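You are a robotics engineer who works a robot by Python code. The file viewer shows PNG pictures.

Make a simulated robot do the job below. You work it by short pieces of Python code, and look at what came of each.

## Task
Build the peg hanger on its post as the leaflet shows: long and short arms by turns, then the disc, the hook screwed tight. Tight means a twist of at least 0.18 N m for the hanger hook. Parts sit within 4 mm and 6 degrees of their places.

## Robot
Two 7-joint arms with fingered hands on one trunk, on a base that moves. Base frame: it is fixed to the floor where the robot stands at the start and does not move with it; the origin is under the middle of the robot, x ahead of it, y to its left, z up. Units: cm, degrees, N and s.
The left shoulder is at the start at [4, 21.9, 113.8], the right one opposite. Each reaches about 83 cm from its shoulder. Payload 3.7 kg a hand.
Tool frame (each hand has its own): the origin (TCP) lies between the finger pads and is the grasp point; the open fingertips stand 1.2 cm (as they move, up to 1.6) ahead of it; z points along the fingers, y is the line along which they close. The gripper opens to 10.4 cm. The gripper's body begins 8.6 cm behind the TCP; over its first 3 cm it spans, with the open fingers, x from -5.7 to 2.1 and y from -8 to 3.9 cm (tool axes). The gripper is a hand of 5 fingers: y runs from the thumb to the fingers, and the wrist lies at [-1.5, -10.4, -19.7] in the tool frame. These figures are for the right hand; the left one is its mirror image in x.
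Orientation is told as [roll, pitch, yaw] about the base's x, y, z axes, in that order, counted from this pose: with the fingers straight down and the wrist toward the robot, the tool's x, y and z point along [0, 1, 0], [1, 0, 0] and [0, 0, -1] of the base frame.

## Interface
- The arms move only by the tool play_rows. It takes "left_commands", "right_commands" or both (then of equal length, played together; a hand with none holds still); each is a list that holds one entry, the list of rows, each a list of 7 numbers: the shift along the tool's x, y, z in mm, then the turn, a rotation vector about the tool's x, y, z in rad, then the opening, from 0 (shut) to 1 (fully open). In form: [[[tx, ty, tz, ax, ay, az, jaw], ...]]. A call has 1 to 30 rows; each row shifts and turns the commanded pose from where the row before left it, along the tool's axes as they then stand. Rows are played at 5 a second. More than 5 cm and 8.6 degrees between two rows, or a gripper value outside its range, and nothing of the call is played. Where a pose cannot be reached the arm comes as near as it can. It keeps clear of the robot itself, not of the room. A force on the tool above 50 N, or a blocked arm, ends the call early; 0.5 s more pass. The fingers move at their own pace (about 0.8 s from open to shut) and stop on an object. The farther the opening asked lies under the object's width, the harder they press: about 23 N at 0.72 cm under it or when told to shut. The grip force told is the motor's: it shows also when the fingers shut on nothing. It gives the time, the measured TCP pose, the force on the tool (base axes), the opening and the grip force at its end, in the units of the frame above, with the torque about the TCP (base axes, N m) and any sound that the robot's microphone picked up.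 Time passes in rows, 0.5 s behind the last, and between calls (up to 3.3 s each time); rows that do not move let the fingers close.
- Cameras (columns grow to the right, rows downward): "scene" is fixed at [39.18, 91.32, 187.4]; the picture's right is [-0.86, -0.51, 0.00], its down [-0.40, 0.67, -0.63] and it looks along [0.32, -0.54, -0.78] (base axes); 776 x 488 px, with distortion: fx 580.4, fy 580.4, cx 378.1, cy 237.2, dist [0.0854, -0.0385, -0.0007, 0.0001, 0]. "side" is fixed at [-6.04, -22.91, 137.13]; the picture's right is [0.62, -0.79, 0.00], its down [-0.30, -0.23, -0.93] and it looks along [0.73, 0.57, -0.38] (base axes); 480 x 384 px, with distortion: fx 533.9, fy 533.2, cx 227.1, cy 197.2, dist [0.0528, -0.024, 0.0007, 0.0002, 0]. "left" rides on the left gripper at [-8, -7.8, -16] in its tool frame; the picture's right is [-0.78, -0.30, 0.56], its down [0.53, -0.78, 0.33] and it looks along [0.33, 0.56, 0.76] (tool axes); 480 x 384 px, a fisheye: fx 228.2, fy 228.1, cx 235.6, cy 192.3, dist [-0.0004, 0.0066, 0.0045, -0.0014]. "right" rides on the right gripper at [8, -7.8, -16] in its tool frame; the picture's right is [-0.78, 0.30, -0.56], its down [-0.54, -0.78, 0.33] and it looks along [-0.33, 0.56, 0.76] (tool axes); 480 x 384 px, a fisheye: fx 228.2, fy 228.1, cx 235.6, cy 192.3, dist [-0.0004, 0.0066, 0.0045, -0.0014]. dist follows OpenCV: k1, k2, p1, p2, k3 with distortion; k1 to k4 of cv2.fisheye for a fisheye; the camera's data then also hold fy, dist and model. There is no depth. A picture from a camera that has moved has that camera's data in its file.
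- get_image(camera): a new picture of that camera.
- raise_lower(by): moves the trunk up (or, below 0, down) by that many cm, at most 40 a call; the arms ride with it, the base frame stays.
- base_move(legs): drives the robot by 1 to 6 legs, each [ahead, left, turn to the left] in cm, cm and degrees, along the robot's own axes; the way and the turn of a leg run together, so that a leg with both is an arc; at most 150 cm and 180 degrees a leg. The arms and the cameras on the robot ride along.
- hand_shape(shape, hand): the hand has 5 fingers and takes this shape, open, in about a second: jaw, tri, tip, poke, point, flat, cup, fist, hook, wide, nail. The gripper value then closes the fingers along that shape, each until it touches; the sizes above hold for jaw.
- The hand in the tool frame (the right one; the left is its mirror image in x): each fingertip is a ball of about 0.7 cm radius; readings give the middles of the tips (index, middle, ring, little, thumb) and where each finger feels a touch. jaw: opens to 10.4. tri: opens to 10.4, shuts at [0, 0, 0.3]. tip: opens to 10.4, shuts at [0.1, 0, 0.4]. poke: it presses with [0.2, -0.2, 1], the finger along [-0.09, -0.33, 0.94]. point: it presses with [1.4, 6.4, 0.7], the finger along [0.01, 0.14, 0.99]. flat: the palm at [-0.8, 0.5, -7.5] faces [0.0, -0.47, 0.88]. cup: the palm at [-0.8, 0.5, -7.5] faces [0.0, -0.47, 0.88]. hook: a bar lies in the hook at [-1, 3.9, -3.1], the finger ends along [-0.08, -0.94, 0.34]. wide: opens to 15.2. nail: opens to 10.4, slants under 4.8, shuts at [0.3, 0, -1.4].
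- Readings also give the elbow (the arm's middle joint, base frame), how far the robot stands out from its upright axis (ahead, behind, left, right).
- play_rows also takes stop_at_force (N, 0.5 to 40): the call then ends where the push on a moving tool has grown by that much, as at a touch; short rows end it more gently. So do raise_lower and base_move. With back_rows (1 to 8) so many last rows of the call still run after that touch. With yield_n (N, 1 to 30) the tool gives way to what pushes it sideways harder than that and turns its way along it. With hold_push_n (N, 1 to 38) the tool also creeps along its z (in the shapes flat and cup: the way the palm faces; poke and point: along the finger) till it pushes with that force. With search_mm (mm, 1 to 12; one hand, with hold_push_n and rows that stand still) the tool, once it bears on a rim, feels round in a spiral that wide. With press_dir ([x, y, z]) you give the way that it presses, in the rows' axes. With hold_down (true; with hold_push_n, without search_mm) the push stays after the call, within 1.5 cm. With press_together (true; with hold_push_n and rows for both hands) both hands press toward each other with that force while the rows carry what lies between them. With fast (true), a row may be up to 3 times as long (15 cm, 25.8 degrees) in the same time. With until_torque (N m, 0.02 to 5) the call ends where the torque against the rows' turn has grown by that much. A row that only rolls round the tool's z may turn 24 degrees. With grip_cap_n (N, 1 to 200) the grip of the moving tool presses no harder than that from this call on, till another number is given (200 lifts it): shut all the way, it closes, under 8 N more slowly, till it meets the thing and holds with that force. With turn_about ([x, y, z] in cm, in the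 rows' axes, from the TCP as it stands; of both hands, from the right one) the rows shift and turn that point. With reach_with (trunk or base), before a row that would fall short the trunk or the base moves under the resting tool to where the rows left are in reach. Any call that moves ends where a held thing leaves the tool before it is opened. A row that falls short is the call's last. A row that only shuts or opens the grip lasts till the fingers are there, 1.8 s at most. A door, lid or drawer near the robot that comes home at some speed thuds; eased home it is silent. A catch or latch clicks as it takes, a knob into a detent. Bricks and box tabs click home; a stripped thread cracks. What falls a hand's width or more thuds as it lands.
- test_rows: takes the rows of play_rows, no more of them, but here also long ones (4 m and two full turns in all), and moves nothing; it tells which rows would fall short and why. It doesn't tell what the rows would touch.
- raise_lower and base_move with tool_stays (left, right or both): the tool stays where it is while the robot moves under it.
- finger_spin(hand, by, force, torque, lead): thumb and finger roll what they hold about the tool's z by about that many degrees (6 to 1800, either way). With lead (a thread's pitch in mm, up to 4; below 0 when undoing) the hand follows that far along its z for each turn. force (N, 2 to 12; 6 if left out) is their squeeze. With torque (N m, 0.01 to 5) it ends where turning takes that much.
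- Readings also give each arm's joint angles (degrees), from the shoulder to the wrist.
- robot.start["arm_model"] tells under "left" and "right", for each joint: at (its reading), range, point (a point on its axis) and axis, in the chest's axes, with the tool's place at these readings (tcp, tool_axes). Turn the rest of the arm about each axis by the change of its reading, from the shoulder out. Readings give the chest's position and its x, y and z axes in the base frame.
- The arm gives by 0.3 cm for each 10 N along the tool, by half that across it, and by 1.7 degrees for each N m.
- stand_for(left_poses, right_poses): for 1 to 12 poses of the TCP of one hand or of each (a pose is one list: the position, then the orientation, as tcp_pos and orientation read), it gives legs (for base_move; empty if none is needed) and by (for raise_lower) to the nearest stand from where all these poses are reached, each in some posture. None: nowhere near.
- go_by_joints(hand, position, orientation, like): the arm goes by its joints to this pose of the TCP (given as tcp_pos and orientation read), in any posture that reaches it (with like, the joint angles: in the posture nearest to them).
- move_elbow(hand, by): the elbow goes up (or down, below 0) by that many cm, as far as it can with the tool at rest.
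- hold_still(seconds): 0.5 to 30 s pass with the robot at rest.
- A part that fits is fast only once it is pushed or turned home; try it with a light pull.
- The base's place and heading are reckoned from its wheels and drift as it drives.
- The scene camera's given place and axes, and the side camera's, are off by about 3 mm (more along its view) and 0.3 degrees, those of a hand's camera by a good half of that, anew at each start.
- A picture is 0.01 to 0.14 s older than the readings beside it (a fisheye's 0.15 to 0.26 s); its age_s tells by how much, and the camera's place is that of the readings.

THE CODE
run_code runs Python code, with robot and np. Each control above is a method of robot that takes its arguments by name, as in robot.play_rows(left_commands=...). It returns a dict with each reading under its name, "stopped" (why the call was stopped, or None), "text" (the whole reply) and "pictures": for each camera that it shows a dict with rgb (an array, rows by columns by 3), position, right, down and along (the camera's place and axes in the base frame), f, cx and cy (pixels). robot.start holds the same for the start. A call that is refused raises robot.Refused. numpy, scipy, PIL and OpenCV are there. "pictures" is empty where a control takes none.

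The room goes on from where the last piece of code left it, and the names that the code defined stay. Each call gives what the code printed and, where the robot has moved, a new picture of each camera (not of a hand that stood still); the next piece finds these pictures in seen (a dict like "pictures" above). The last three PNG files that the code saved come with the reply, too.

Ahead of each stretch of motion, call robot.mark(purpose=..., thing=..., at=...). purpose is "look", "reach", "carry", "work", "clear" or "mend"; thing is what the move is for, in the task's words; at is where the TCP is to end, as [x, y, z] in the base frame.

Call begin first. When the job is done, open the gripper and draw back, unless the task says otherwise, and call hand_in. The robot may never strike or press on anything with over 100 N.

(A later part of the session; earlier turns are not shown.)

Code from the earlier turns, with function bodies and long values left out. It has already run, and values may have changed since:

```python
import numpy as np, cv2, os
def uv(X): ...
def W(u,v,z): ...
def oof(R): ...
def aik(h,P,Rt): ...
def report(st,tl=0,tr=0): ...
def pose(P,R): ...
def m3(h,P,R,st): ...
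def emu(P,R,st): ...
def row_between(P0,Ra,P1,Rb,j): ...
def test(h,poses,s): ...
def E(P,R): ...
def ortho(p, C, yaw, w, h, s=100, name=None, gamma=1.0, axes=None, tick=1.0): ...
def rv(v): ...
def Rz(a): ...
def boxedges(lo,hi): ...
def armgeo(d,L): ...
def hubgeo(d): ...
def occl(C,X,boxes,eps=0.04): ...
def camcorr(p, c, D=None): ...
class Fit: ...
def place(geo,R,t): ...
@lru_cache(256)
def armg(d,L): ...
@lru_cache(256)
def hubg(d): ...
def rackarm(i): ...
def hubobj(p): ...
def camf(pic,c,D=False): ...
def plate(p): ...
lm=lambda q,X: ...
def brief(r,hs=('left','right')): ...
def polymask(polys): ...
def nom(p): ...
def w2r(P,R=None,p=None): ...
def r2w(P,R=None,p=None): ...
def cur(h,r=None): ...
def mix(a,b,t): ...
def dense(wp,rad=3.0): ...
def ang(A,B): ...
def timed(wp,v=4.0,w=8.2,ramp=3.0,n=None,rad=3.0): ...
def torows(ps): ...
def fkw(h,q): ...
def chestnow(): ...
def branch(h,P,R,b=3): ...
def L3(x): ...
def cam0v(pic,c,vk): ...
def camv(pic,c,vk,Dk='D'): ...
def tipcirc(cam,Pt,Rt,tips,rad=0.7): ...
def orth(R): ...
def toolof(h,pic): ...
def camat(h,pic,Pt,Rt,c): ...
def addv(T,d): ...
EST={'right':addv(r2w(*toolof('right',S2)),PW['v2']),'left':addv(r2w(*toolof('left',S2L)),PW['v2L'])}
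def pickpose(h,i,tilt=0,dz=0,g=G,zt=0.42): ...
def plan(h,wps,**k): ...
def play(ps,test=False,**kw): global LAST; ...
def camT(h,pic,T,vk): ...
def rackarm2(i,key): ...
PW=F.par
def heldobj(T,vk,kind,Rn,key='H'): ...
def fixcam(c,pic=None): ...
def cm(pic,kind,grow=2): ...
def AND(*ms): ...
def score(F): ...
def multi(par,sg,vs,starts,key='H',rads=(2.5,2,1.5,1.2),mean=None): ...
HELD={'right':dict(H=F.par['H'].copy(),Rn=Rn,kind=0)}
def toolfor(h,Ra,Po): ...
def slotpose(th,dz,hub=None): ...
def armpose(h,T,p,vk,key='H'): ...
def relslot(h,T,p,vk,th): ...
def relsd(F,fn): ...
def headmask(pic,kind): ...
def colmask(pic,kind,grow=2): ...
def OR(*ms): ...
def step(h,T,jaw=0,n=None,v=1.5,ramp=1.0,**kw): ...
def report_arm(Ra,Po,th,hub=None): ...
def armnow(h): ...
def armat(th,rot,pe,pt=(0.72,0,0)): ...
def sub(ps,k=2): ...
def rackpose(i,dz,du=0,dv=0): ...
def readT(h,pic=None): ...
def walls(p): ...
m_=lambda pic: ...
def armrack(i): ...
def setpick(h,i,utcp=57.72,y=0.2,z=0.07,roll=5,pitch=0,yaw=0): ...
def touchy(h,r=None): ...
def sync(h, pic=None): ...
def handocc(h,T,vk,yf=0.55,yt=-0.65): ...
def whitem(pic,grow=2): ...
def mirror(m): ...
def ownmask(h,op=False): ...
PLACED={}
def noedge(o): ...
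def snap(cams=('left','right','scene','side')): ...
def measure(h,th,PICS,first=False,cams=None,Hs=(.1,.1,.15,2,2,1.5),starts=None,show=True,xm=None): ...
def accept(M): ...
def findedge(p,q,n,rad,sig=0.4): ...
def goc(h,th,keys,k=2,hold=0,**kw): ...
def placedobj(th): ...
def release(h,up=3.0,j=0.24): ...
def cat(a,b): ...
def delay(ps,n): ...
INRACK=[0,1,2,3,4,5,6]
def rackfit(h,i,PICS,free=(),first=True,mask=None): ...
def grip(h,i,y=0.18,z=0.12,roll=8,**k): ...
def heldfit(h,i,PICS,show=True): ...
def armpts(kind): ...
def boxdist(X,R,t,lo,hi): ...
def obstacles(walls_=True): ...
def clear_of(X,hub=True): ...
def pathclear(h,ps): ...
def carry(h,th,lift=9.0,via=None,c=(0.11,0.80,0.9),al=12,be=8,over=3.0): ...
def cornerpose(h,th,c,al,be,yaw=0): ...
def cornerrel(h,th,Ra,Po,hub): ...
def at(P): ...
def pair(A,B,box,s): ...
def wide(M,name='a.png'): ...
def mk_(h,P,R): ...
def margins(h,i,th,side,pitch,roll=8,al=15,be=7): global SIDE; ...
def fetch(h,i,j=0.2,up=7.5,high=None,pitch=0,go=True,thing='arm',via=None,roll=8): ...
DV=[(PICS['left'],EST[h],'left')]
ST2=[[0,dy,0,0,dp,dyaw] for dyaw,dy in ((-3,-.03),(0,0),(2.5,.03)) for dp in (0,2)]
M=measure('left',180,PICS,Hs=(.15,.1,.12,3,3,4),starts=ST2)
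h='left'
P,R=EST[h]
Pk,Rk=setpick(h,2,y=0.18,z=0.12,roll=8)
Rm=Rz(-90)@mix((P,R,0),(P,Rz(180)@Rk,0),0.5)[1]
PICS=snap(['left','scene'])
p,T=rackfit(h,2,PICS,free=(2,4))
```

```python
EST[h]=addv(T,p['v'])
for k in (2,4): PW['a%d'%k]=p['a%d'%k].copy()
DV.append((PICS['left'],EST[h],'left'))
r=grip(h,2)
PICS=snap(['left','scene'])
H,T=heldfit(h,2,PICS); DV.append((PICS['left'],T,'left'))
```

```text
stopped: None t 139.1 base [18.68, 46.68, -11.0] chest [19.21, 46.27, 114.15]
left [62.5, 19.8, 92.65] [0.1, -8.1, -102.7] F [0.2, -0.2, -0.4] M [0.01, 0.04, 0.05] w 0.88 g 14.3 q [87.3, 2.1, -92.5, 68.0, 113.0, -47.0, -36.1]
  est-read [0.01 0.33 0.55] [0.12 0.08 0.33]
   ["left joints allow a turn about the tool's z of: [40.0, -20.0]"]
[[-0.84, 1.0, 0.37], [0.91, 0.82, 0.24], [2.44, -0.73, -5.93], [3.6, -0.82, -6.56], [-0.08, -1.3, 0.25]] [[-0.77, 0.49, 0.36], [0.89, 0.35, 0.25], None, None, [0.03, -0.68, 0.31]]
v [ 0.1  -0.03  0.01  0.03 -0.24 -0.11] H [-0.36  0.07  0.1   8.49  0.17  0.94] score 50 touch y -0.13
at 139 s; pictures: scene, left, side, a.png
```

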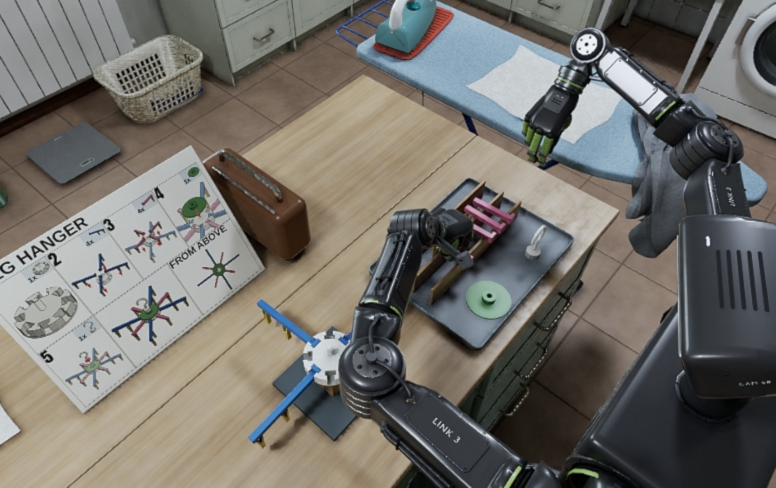

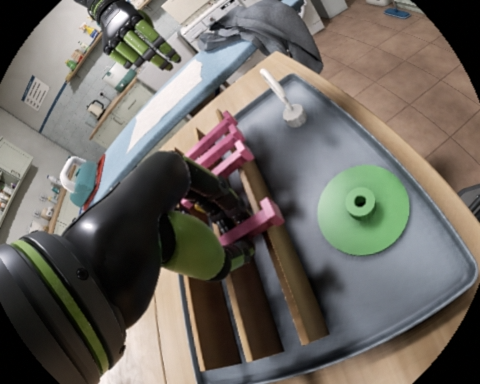

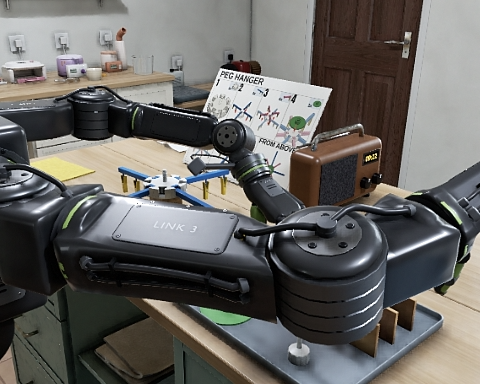

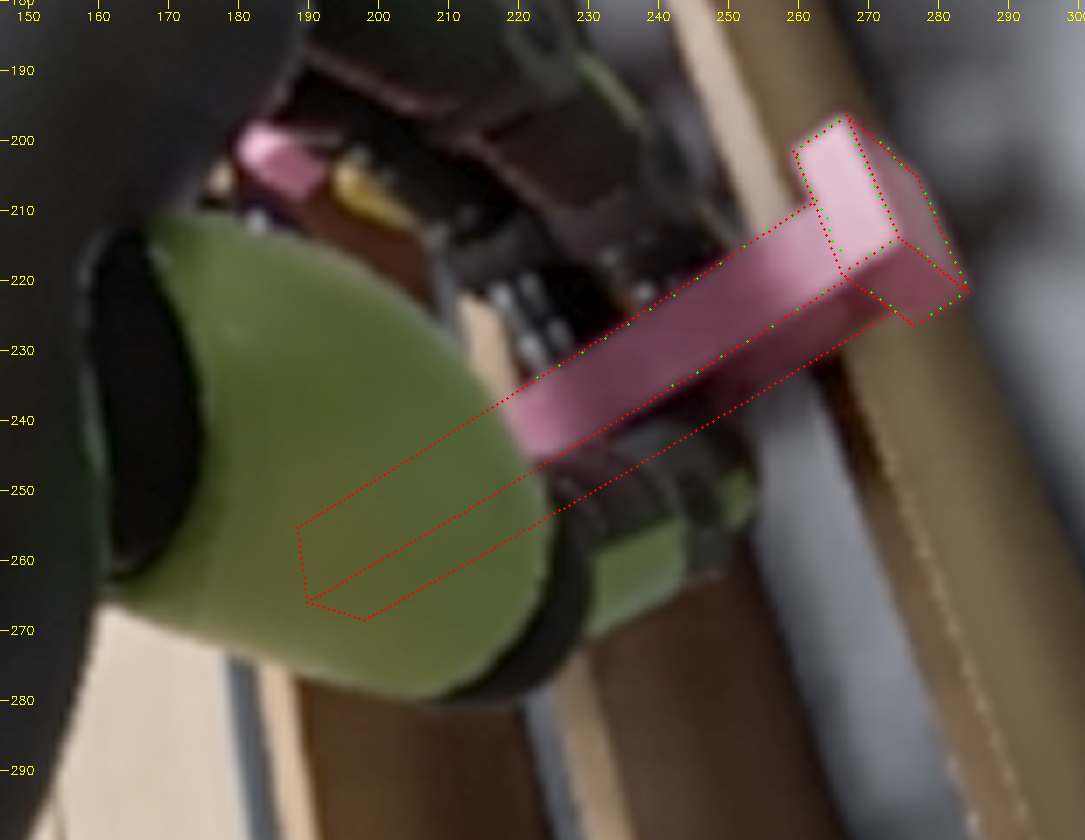

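```python
HELD[h]['H']=H; EST[h]=T; INRACK.remove(2); sync(h)
ps=carry(h,135,lift=11,c=(0.17,0.77,0.6),al=15,be=6,over=5.0)
for x in ps[::2]: print(np.round(np.r_[uv(x[0])],1), np.round(oof(x[1]),1))
r=play({h:ps},test=True)
```

```text
[0.  0.3 0.6 1.  1.  1.  1.  2.3 4.  4.9 5.9 5.9 5.9 5.9 6.  6.  5.3 4.2 3.4 3.1 3.  3.  3.  3.  3.  3.  3.  3.1 3.1 2.6 2.5 2.3 2.4 2.4 2.5 2.5 2.6 3.  3.6
 4.  3.4 3.1 3.3 2.8 2.9 2.1 1.2 0.9 0.6]
15 rows; every row is in reach
margins [26, 26, 26, 35, 43, 48, 46, 39, 33, 26, 21, 17, 16, 16, 21, 20]
[57.8 31.8 93.2] [   0.1   -8.  -102.3]
[57.8 31.8 95.6] [   0.1   -8.  -102.3]
[ 57.8  31.8 102.4] [   0.1   -8.  -102.3]
[ 57.5  35.9 104.2] [  1.8  -6.7 -88.4]
[ 57.1  40.4 104.2] [  4.1  -5.7 -73. ]
[ 56.7  45.  104.2] [  6.5  -5.3 -57.7]
[ 56.3  49.5 104.3] [  8.9  -5.5 -42.3]
[ 55.9  54.  104.3] [ 11.1  -6.4 -26.9]
[ 55.6  58.5 104.3] [ 13.1  -7.9 -11.6]
[ 55.2  63.  104.3] [14.6 -9.8  3.8]
[ 54.8  67.6 104.3] [ 15.5 -12.   19.2]
[ 54.5  71.  101.7] [ 15.8 -13.8  31.1]
[54.5 71.  99.3] [ 15.8 -13.8  31.1]
24 rows; every row is in reach
at 139 s; pictures: scene, side
```

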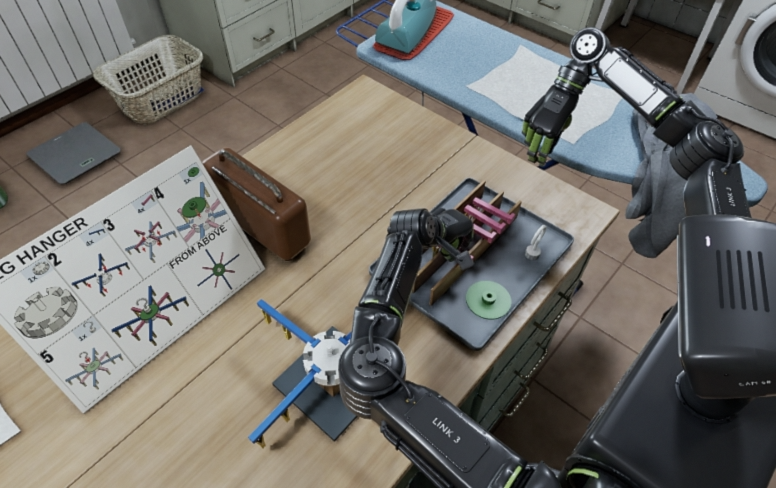

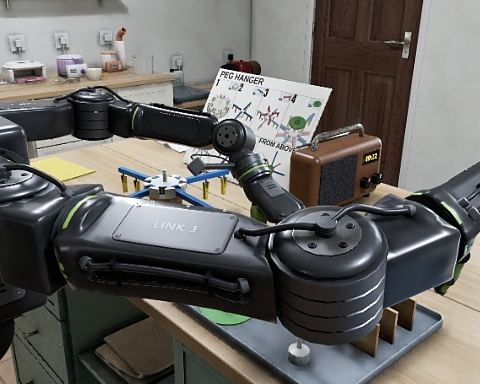

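```python
th=135
robot.mark(purpose='carry',thing='first short arm to its hub slot',at=at(toolfor(h,*cornerpose(h,th,(0,.885,-1.71),0,0))[0]))
r=play({h:ps+[ps[-1]]})
print(r['left_fingertips'],r['left_touch'],r['left_elbow'])
PICS=snap(['left','side','scene']) 
ST2=[[0,dy,0,0,dp,dyaw] for dyaw,dy in ((-3,-.03),(0,0),(2.5,.03)) for dp in (0,2)]
M=measure('left',th,PICS,first=True,Hs=(.15,.1,.12,4,4,4),starts=ST2); wide(M,'b.png')
```

```text
stopped: None t 144.4 base [18.68, 46.68, -11.0] chest [19.31, 46.46, 114.16]
left [66.93, 58.86, 98.87] [15.8, -13.8, 30.6] F [-0.7, 0.2, -0.8] M [0.03, 0.01, 0.0] w 0.78 g 13.8 q [129.9, 19.1, -133.2, 118.6, 80.7, -93.0, 125.5]
  est-read [-0.13  0.38  0.44] [ 0.01 -0.03  0.15]
   ["left joints allow a turn about the tool's z of: [270.0, -70.0]"]
[[-0.9, 0.92, 0.34], [0.9, 0.9, 0.43], [2.46, -0.5, -6.53], [3.7, -0.59, -7.19], [-0.08, -1.3, 0.25]] [[-0.89, 0.49, 0.29], [0.85, 0.4, 0.28], None, None, [0.03, -0.8, 0.26]] [52.79, 71.67, 132.77]
   255.3 [-0.14 -0.37 -0.15 -0.09 -0.08  0.09]
   88.9 [ 0.16 -0.23  0.04  0.21  0.92  0.04]
   255.3 [-0.14 -0.37 -0.15 -0.09 -0.08  0.09]
   65.3 [ 0.19  0.38 -0.07 -0.02  0.71  0.31]
   255.3 [-0.14 -0.37 -0.15 -0.09 -0.08  0.09]
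   73.6 [-0.38 -0.05 -0.02  7.1  -0.3   1.11]
   67.2 [-0.39 -0.07 -0.07  7.37 -0.71  1.27]
   67.2 [-0.39 -0.07 -0.07  7.37 -0.71  1.27]
   67.2 [-0.39 -0.07 -0.07  7.38 -0.7   1.26]
   67.2 [-0.39 -0.07 -0.07  7.39 -0.7   1.25]
   67.2 [-0.39 -0.07 -0.07  7.42 -0.69  1.26]
n,med|res|: [(75, 0.27), (34, 0.18), (0, 0), (308, 0.13), (42, 0.12), (14, 0.12)]
H [-0.35  0.01  0.09  7.62 -0.47  0.97] [0.03 0.04 0.07 1.51 0.81 0.76] v [-0.08 -0.38 -0.11 -0.02  0.13  0.05] hub [ 0.06  0.    0.   -0.11]
CORNER [-0.036  1.151  0.443] up,roll,yaw [15.7  6.7 -0.2]
at 144 s; pictures: scene, left, side, a.png, b.png
```

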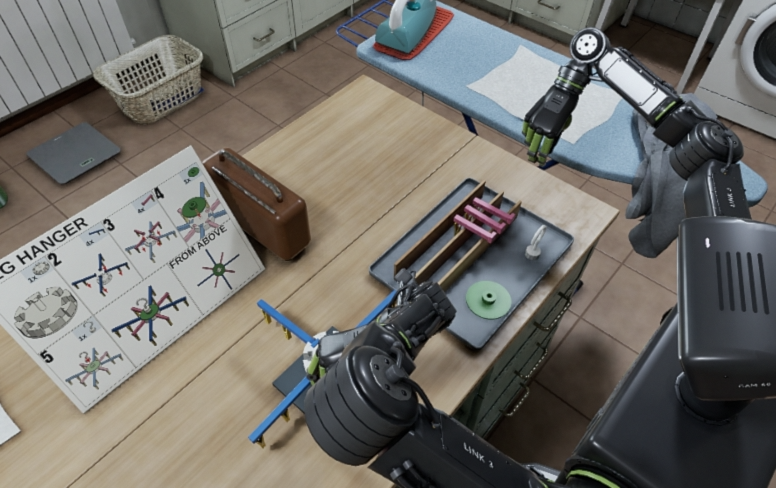

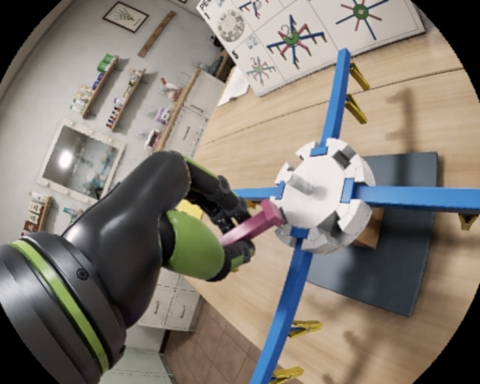

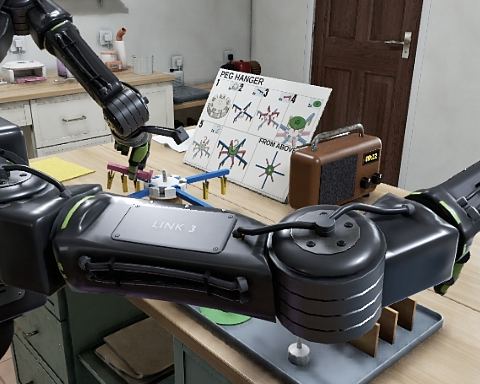

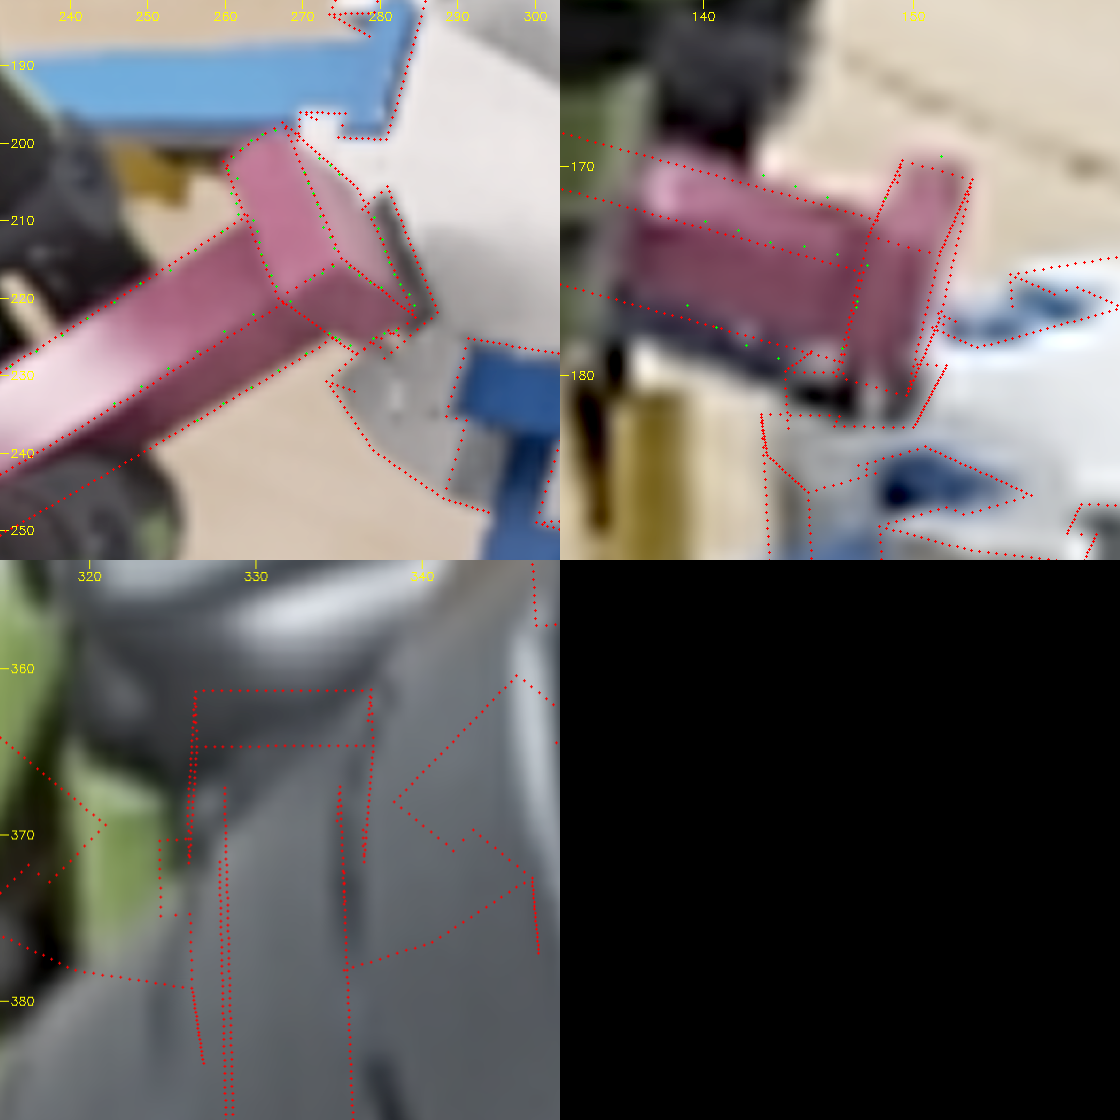

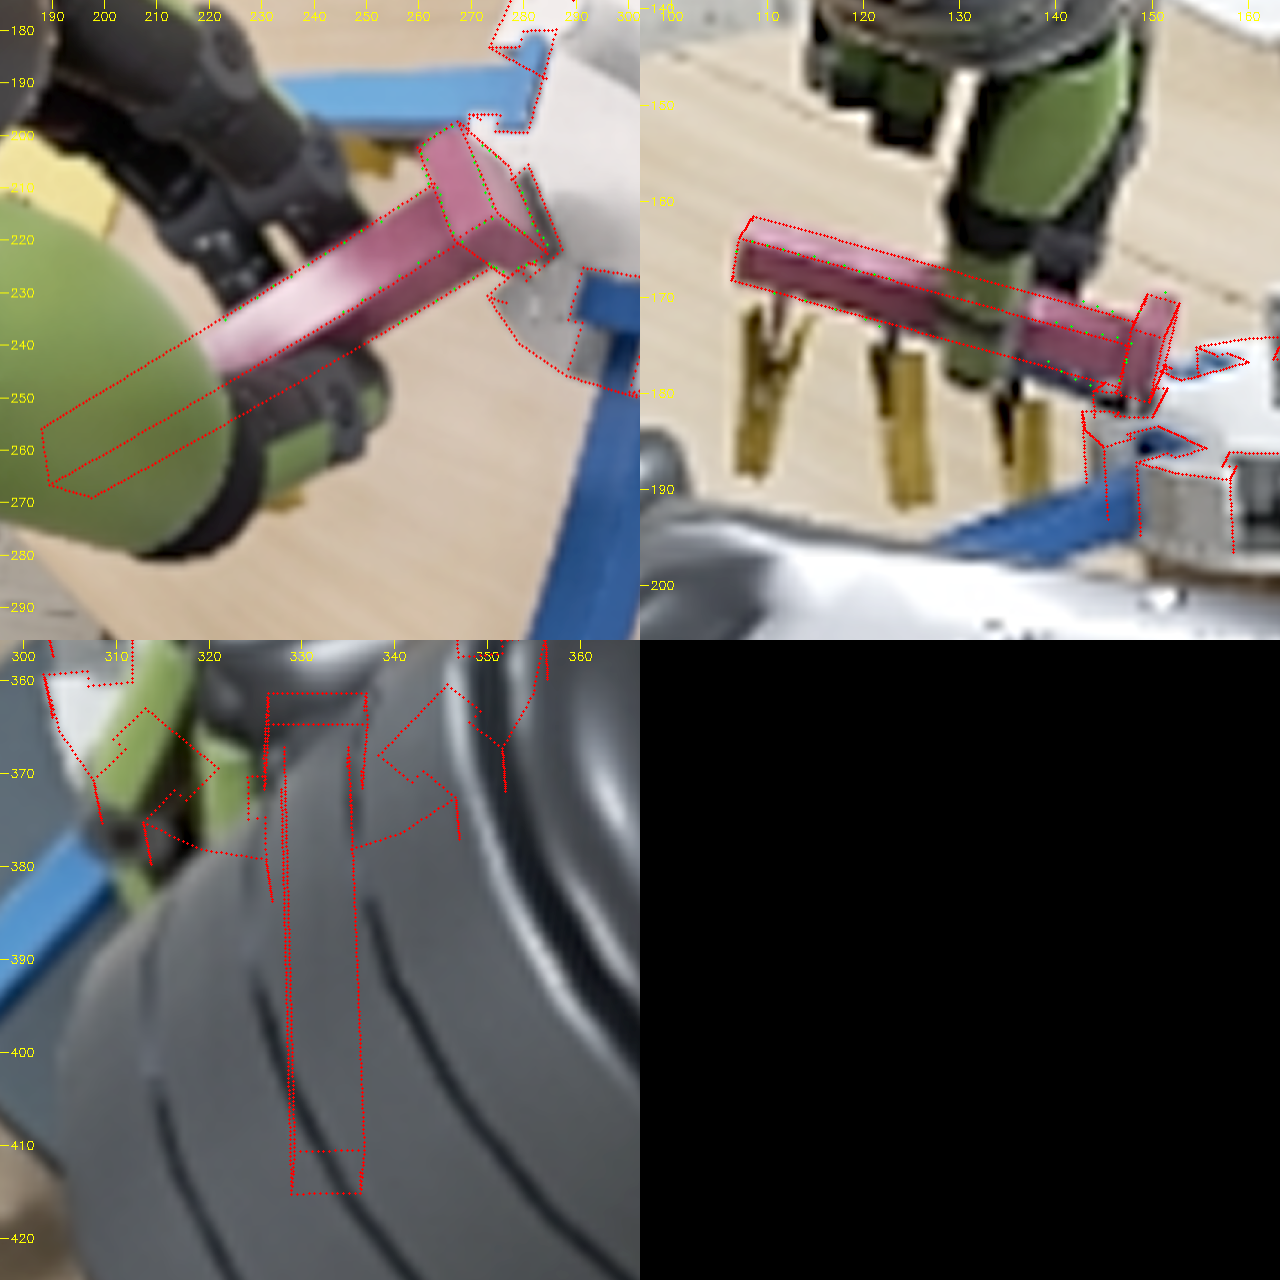

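```python
M=measure('left',th,PICS,first=True,cams=['left','side'],Hs=(.15,.1,.12,4,4,4),show=False); accept(M)
r=goc('left',th,[(0.1,0.9,0.36,15.5,7,0),(0.17,0.76,0.06,15.5,7,0)],k=2,hold=1,stop_at_force=2.5)
PICS=snap(['left','side']) 
M=measure('left',th,PICS,Hs=(.12,.08,.1,3,3,3),starts=ST2[1:5])
```

```text
255.3 [-0.14 -0.37 -0.15 -0.09 -0.08  0.09]
   88.9 [ 0.16 -0.23  0.04  0.21  0.92  0.04]
   255.3 [-0.14 -0.37 -0.15 -0.09 -0.08  0.09]
   65.3 [ 0.19  0.38 -0.07 -0.02  0.71  0.31]
   255.3 [-0.14 -0.37 -0.15 -0.09 -0.08  0.09]
n,med|res|: [(75, 0.25), (34, 0.17), (308, 0.13), (42, 0.13)]
H [-0.35  0.02  0.1   7.56 -0.4   0.97] [0.03 0.04 0.07 1.51 0.82 0.76] v [-0.07 -0.38 -0.1  -0.02  0.16  0.04] hub [ 0.06  0.01  0.   -0.15]
CORNER [-0.036  1.152  0.445] up,roll,yaw [15.6  6.8 -0.1]
stopped: None t 145.7 base [18.68, 46.68, -11.0] chest [19.3, 46.46, 114.16]
left [67.03, 59.35, 98.29] [15.9, -13.8, 30.5] F [0.3, -0.9, 0.2] M [-0.05, -0.01, 0.02] w 0.78 g 14.1 q [129.4, 19.7, -133.9, 118.9, 79.7, -92.7, 125.7]
  est-read [-0.12 -0.1   0.52] [-0.08 -0.21  0.37]
   ["left joints allow a turn about the tool's z of: [270.0, -70.0]"]
   [[-0.9, 0.92, 0.34], [0.9, 0.9, 0.43]] [-0.08, -1.3, 0.25] [[-0.94, 0.36, 0.36], [0.93, 0.42, 0.3], None, None, [0.03, -0.82, 0.4]]
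   82.2 [-0.34 -0.02  0.07  7.2  -0.17  0.61]
   80.8 [-0.35 -0.03  0.06  7.16 -0.2   0.69]
   80.8 [-0.35 -0.03  0.06  7.16 -0.2   0.69]
   80.8 [-0.35 -0.03  0.06  7.16 -0.2   0.69]
n,med|res|: [(76, 0.2), (31, 0.19), (310, 0.12), (39, 0.12)]
H [-0.34 -0.01  0.1   7.17 -0.2   0.65] [0.03 0.04 0.06 1.32 0.78 0.71] v [-0.07 -0.03 -0.05 -0.08  0.35 -0.08] hub [0.01 0.01 0.   0.06]
CORNER [0.208 0.891 0.01 ] up,roll,yaw [15.5  7.  -0.6]
at 146 s; pictures: scene, left, side, a.png
```

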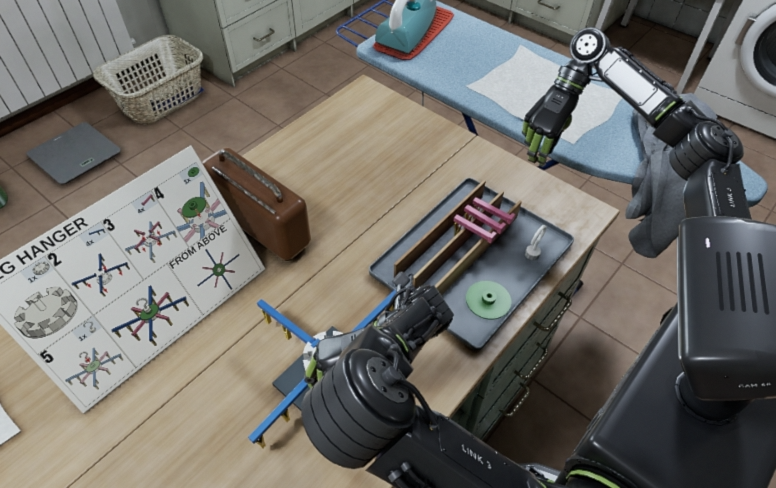

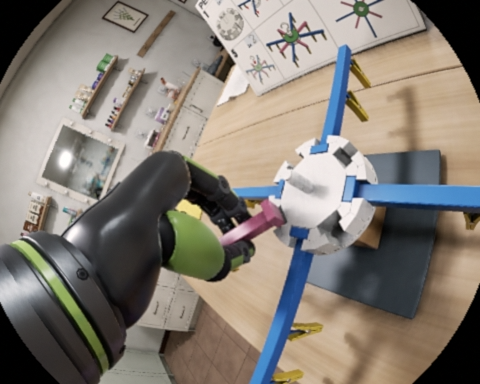

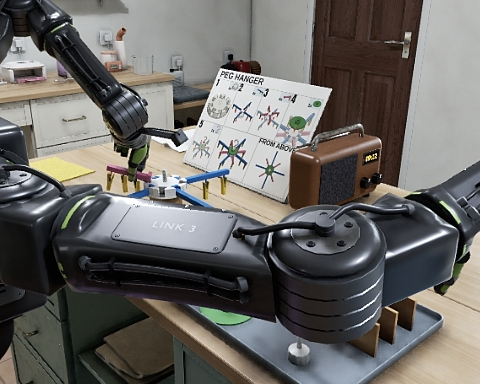

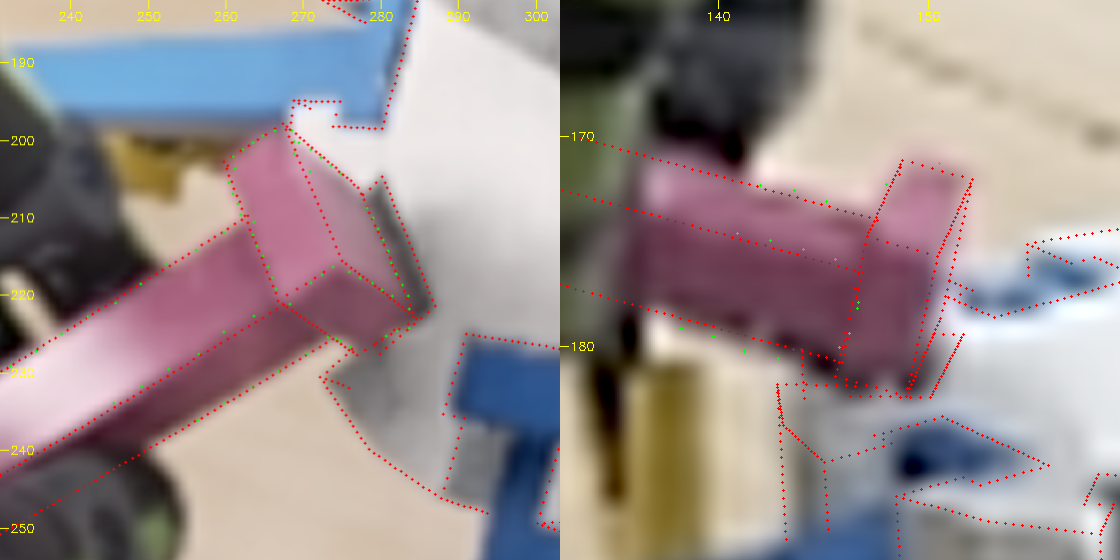

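```python
accept(M)
r=goc('left',th,[(0.16,0.79,-0.01,15.5,7,-0.3),(0.11,0.81,-0.12,15.5,7,0),(0.025,0.87,-0.21,14.5,7,0),(0.02,0.88,-0.31,12,6,0)],k=2,hold=1,stop_at_force=2.5)
PICS=snap(['left','side']) 
M=measure('left',th,PICS,Hs=(.12,.08,.1,3,3,3),starts=ST2)
```

```text
stopped: None t 147.8 base [18.68, 46.68, -11.1] chest [19.3, 46.45, 114.13]
left [66.87, 59.25, 97.82] [11.8, -13.2, 32.4] F [0.8, 1.5, -0.4] M [0.02, -0.01, -0.03] w 0.77 g 14.1 q [127.7, 22.6, -132.0, 120.3, 77.2, -93.3, 128.8]
  est-read [ 0.03 -0.09  0.4 ] [ 0.13  0.52 -0.16]
   ["left joints allow a turn about the tool's z of: [270.0, -70.0]"]
   [[-0.94, 0.89, 0.31], [0.9, 0.9, 0.43]] [-0.08, -1.3, 0.25] [[-0.96, 0.33, 0.28], [0.93, 0.36, 0.32], None, None, [0.04, -0.78, 0.39]]
   94.8 [-0.34 -0.06  0.01  6.97  0.74 -0.09]
   94.8 [-0.34 -0.06  0.01  6.97  0.74 -0.09]
   94.8 [-0.34 -0.06  0.01  6.97  0.74 -0.08]
   94.8 [-0.34 -0.06  0.01  6.97  0.74 -0.08]
   94.8 [-0.34 -0.06  0.01  6.97  0.74 -0.08]
   94.8 [-0.34 -0.05  0.01  7.02  0.73 -0.09]
n,med|res|: [(81, 0.23), (47, 0.13), (289, 0.11), (47, 0.16)]
H [-0.32 -0.02  0.08  7.09  0.82 -0.09] [0.03 0.04 0.06 1.4  0.66 0.66] v [ 0.12  0.08  0.    0.16 -0.05  0.2 ] hub [ 0.03 -0.   -0.   -0.11]
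CORNER [ 0.044  0.811 -0.248] up,roll,yaw [11.2  6.1 -0.5]
at 148 s; pictures: scene, left, side, a.png
```

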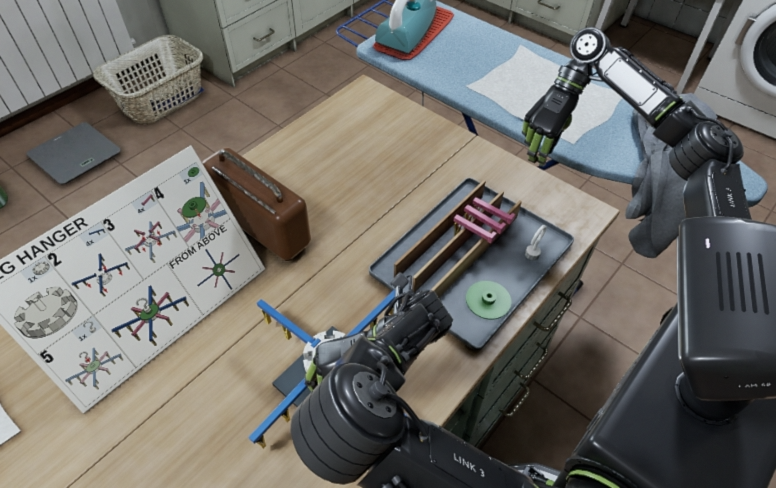

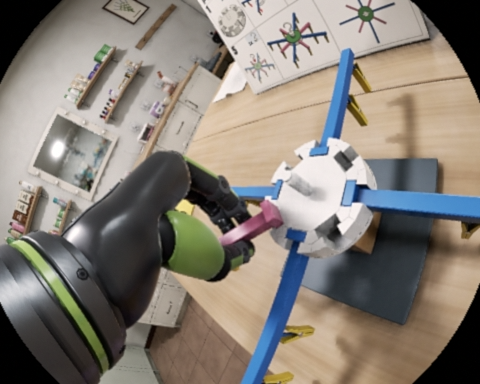

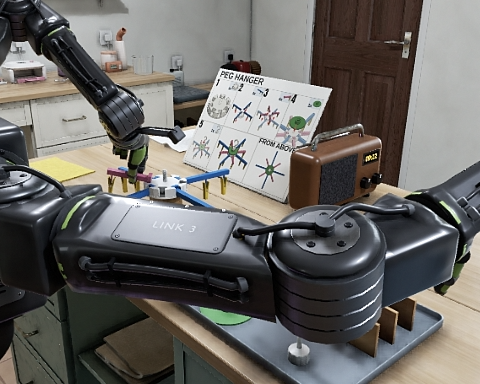

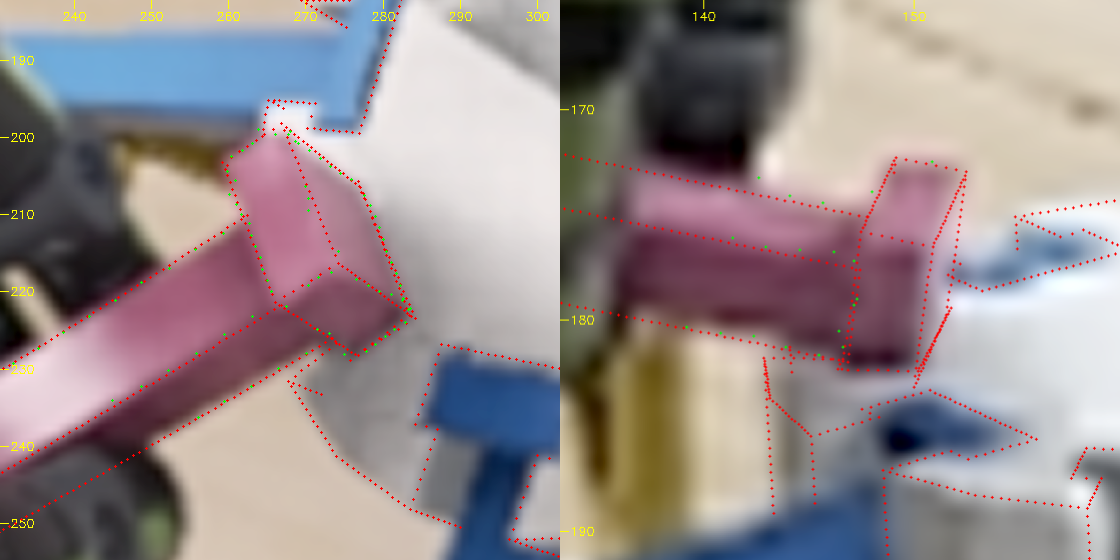

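```python
accept(M)
r=goc('left',th,[(0.03,0.85,-0.37,9,5,-0.2),(0.03,0.85,-0.50,5,2.5,0),(0.035,0.845,-0.68,2,0.8,0),(0.035,0.84,-1.05,0.5,0,0)],k=2,hold=2,stop_at_force=3)
PICS=snap(['left','side']) 
M=measure('left',th,PICS,Hs=(.12,.08,.1,3,3,3),starts=ST2)
```

```text
stopped: None t 150.0 base [18.68, 46.68, -11.0] chest [19.31, 46.49, 114.18]
left [67.01, 59.42, 96.16] [1.1, -7.3, 34.5] F [-0.4, 0.4, -0.2] M [-0.05, -0.01, 0.01] w 0.77 g 13.9 q [124.5, 33.2, -129.0, 125.1, 70.1, -89.3, 133.1]
  est-read [-0.06  0.01  0.47] [0.06 0.3  0.34]
   ["left joints allow a turn about the tool's z of: [90.0, -70.0]"]
   [[-0.94, 0.89, 0.31], [0.9, 0.9, 0.43]] [-0.08, -1.3, 0.25] [[-0.88, 0.42, 0.3], [0.87, 0.4, 0.27], None, None, [-0.07, -0.83, 0.29]]
   52.1 [-0.33 -0.02  0.06  7.03  0.71  0.84]
   49.9 [-0.32 -0.02  0.07  6.93  0.5   1.  ]
   51.1 [-0.32 -0.02  0.06  6.87  0.42  1.12]
   48.4 [-0.31 -0.01  0.09  6.96  0.31  1.1 ]
   51.1 [-0.32 -0.02  0.06  6.87  0.42  1.12]
   49.3 [-0.31 -0.02  0.07  6.9   0.4   1.1 ]
n,med|res|: [(60, 0.25), (11, 0.15), (294, 0.11), (48, 0.17)]
H [-0.31 -0.02  0.07  7.16  0.22  1.01] [0.04 0.04 0.07 1.53 0.99 0.89] v [-0.07 -0.08 -0.11 -0.18  0.05 -0.01] hub [-0.   -0.01 -0.    0.79]
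CORNER [ 0.018  0.822 -1.172] up,roll,yaw [ 0.9 -0.2  0.3]
at 150 s; pictures: scene, left, side, a.png
```

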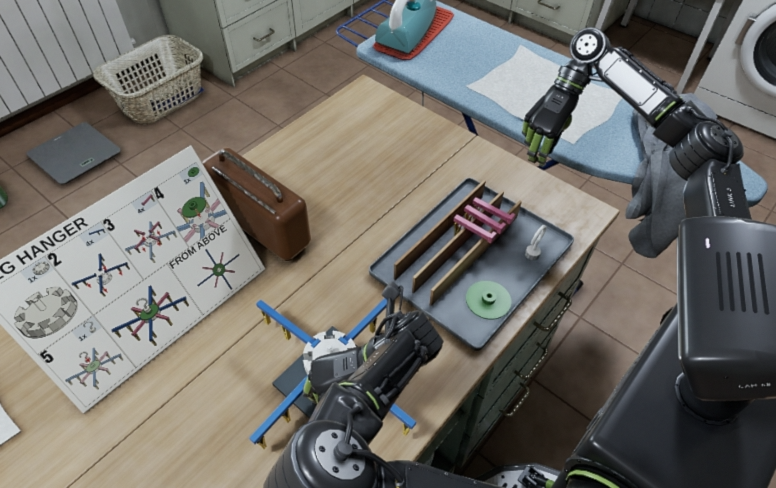

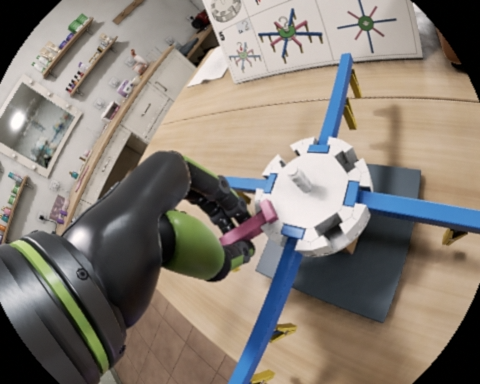

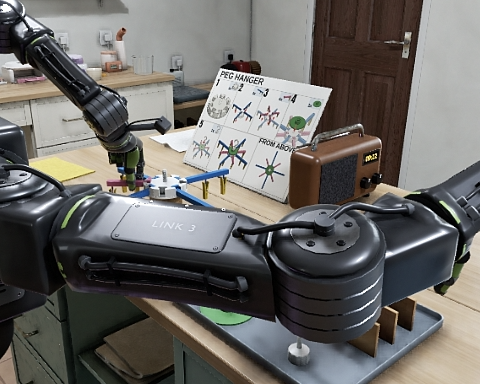

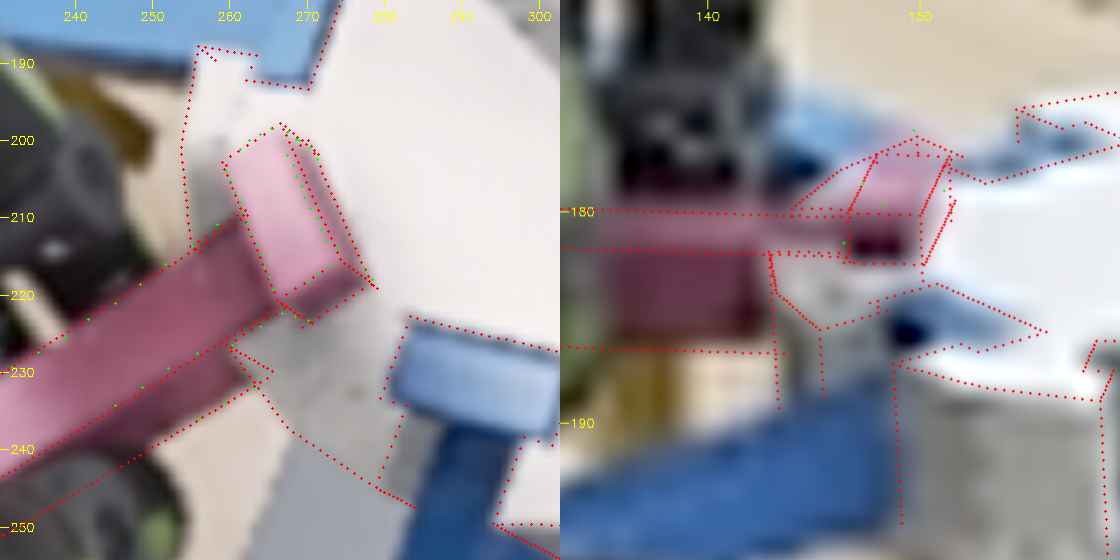

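```python
accept(M)
r=goc('left',th,[(0.02,0.82,-1.55,0.6,0,0),(0.02,0.82,-1.80,0.5,0,0)],k=2,hold=2,stop_at_force=3.5)
PICS=snap(['left','side']) 
M=measure('left',th,PICS,Hs=(.12,.08,.1,3,3,3),starts=ST2)
```

```text
stopped: None t 152.1 base [18.68, 46.68, -11.0] chest [19.27, 46.51, 114.19]
left [67.0, 59.38, 95.42] [0.4, -7.7, 34.3] F [-1.7, 1.3, -0.1] M [-0.03, 0.0, 0.0] w 0.68 g 14.1 q [121.1, 34.9, -126.5, 125.5, 67.0, -91.4, 133.2]
  est-read [-0.1  -0.02  0.44] [0.   0.67 0.28]
   ["left joints allow a turn about the tool's z of: [90.0, -70.0]"]
   [[-0.69, 0.88, 0.36], [0.9, 0.9, 0.43]] [-0.08, -1.3, 0.25] [[-0.68, 0.38, 0.24], [0.88, 0.42, 0.39], None, None, [0.05, -0.82, 0.24]]
   38.2 [-0.34  0.03  0.17  7.3   1.94  1.85]
   56.3 [-0.44 -0.05 -0.    2.36  3.25  0.5 ]
   56.6 [-0.44 -0.05 -0.01  2.35  3.29  0.49]
   56.6 [-0.44 -0.05 -0.01  2.35  3.28  0.48]
   38.9 [-0.34  0.03  0.17  7.26  1.92  1.87]
   38.9 [-0.34  0.03  0.17  7.27  1.93  1.86]
n,med|res|: [(40, 0.2), (34, 0.25), (313, 0.14), (45, 0.15)]
H [-0.37 -0.    0.1   6.1   2.08  1.7 ] [0.05 0.04 0.06 2.06 0.93 0.98] v [ 0.04 -0.01  0.07 -0.15 -0.28  0.01] hub [-0.    0.01 -0.01 -0.25]
CORNER [-0.122  0.753 -1.628] up,roll,yaw [-1.7  1.2  0.8]
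at 152 s; pictures: scene, left, side, a.png
```

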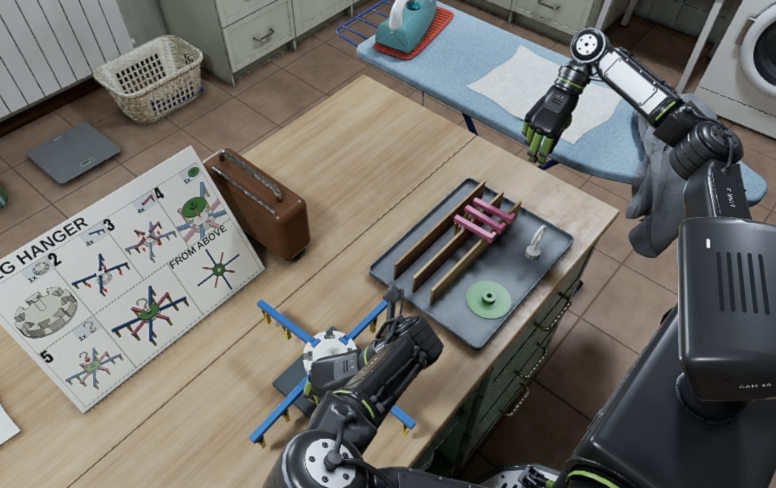

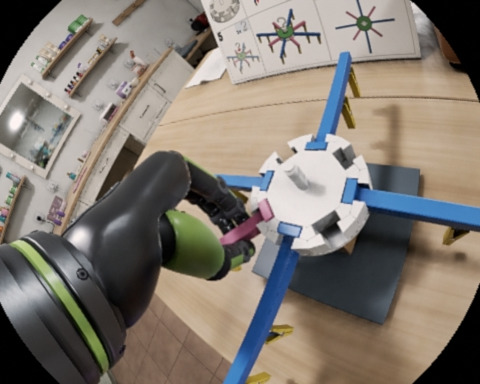

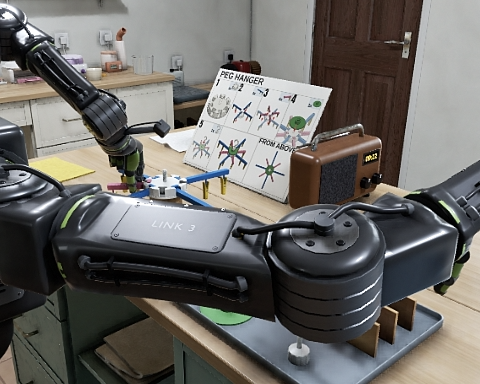

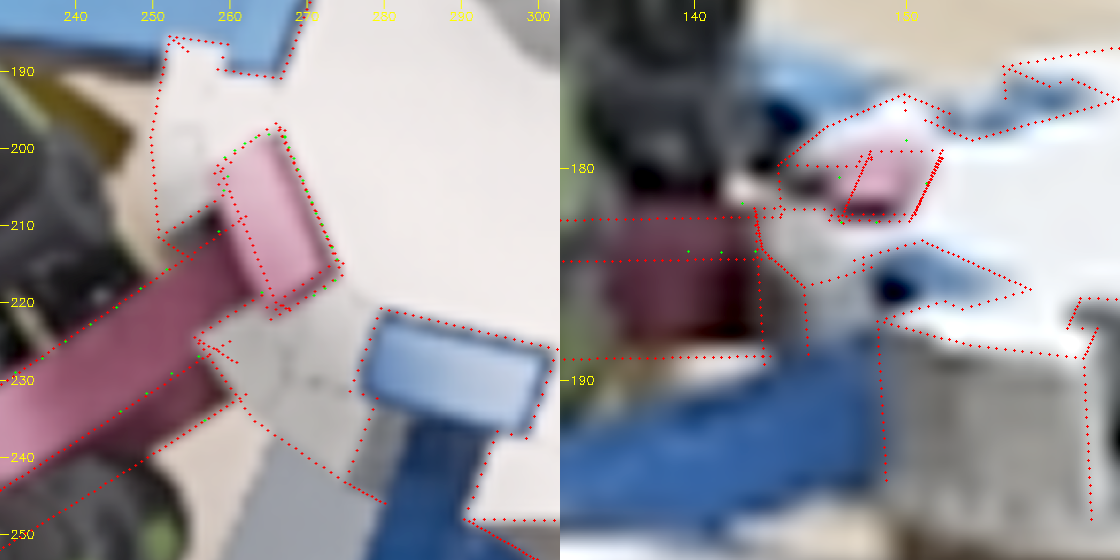

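```python
c=M['c']; accept(M)
r=goc('left',th,[(c[0]+0.05,c[1],c[2]-0.05,c[3]+1,0.8,0.5),(c[0]+0.05,c[1],c[2]-0.2,c[3]+1.5,0.6,0.5)],k=1,hold=2,stop_at_force=4)
PICS=snap(['left','side']) 
M=measure('left',th,PICS,Hs=(.12,.08,.1,3,3,3),starts=ST2)
```

```text
stopped: None t 153.1 base [18.68, 46.68, -11.1] chest [19.29, 46.49, 114.19]
left [66.98, 59.43, 95.38] [1.8, -7.0, 34.0] F [-0.1, -0.2, 0.3] M [0.0, 0.0, 0.03] w 0.68 g 14.6 q [121.1, 34.6, -126.3, 124.5, 68.4, -91.5, 131.5]
  est-read [-0.03 -0.04  0.45] [-0.02  0.38  0.1 ]
   ["left joints allow a turn about the tool's z of: [280.0, -70.0]"]
   [[-0.75, 0.95, 0.32], [0.9, 0.9, 0.43]] [-0.08, -1.3, 0.25] [[-0.85, 0.55, 0.26], [0.83, 0.48, 0.32], None, None, [0.04, -0.79, 0.39]]
   62.1 [-0.37 -0.03  0.07  5.04  2.34  0.16]
   61.0 [-0.39 -0.05  0.02  3.91  2.57  0.74]
   62.1 [-0.37 -0.03  0.07  5.02  2.34  0.18]
   39.3 [-0.37 -0.03  0.04  7.24  2.25  2.22]
   60.6 [-0.34 -0.03  0.07  5.26  1.6   0.46]
   40.6 [-0.34 -0.02  0.07  8.29  1.61  1.68]
n,med|res|: [(48, 0.17), (31, 0.13), (316, 0.12), (46, 0.14)]
H [-0.36 -0.02  0.09  5.01  2.18  0.28] [0.05 0.04 0.06 1.42 0.93 0.91] v [-0.01  0.01  0.03 -0.12 -0.03  0.13] hub [-0.    0.   -0.   -0.15]
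CORNER [-0.027  0.845 -1.794] up,roll,yaw [-0.3  1.6 -0.7]
at 153 s; pictures: scene, side, a.png
```

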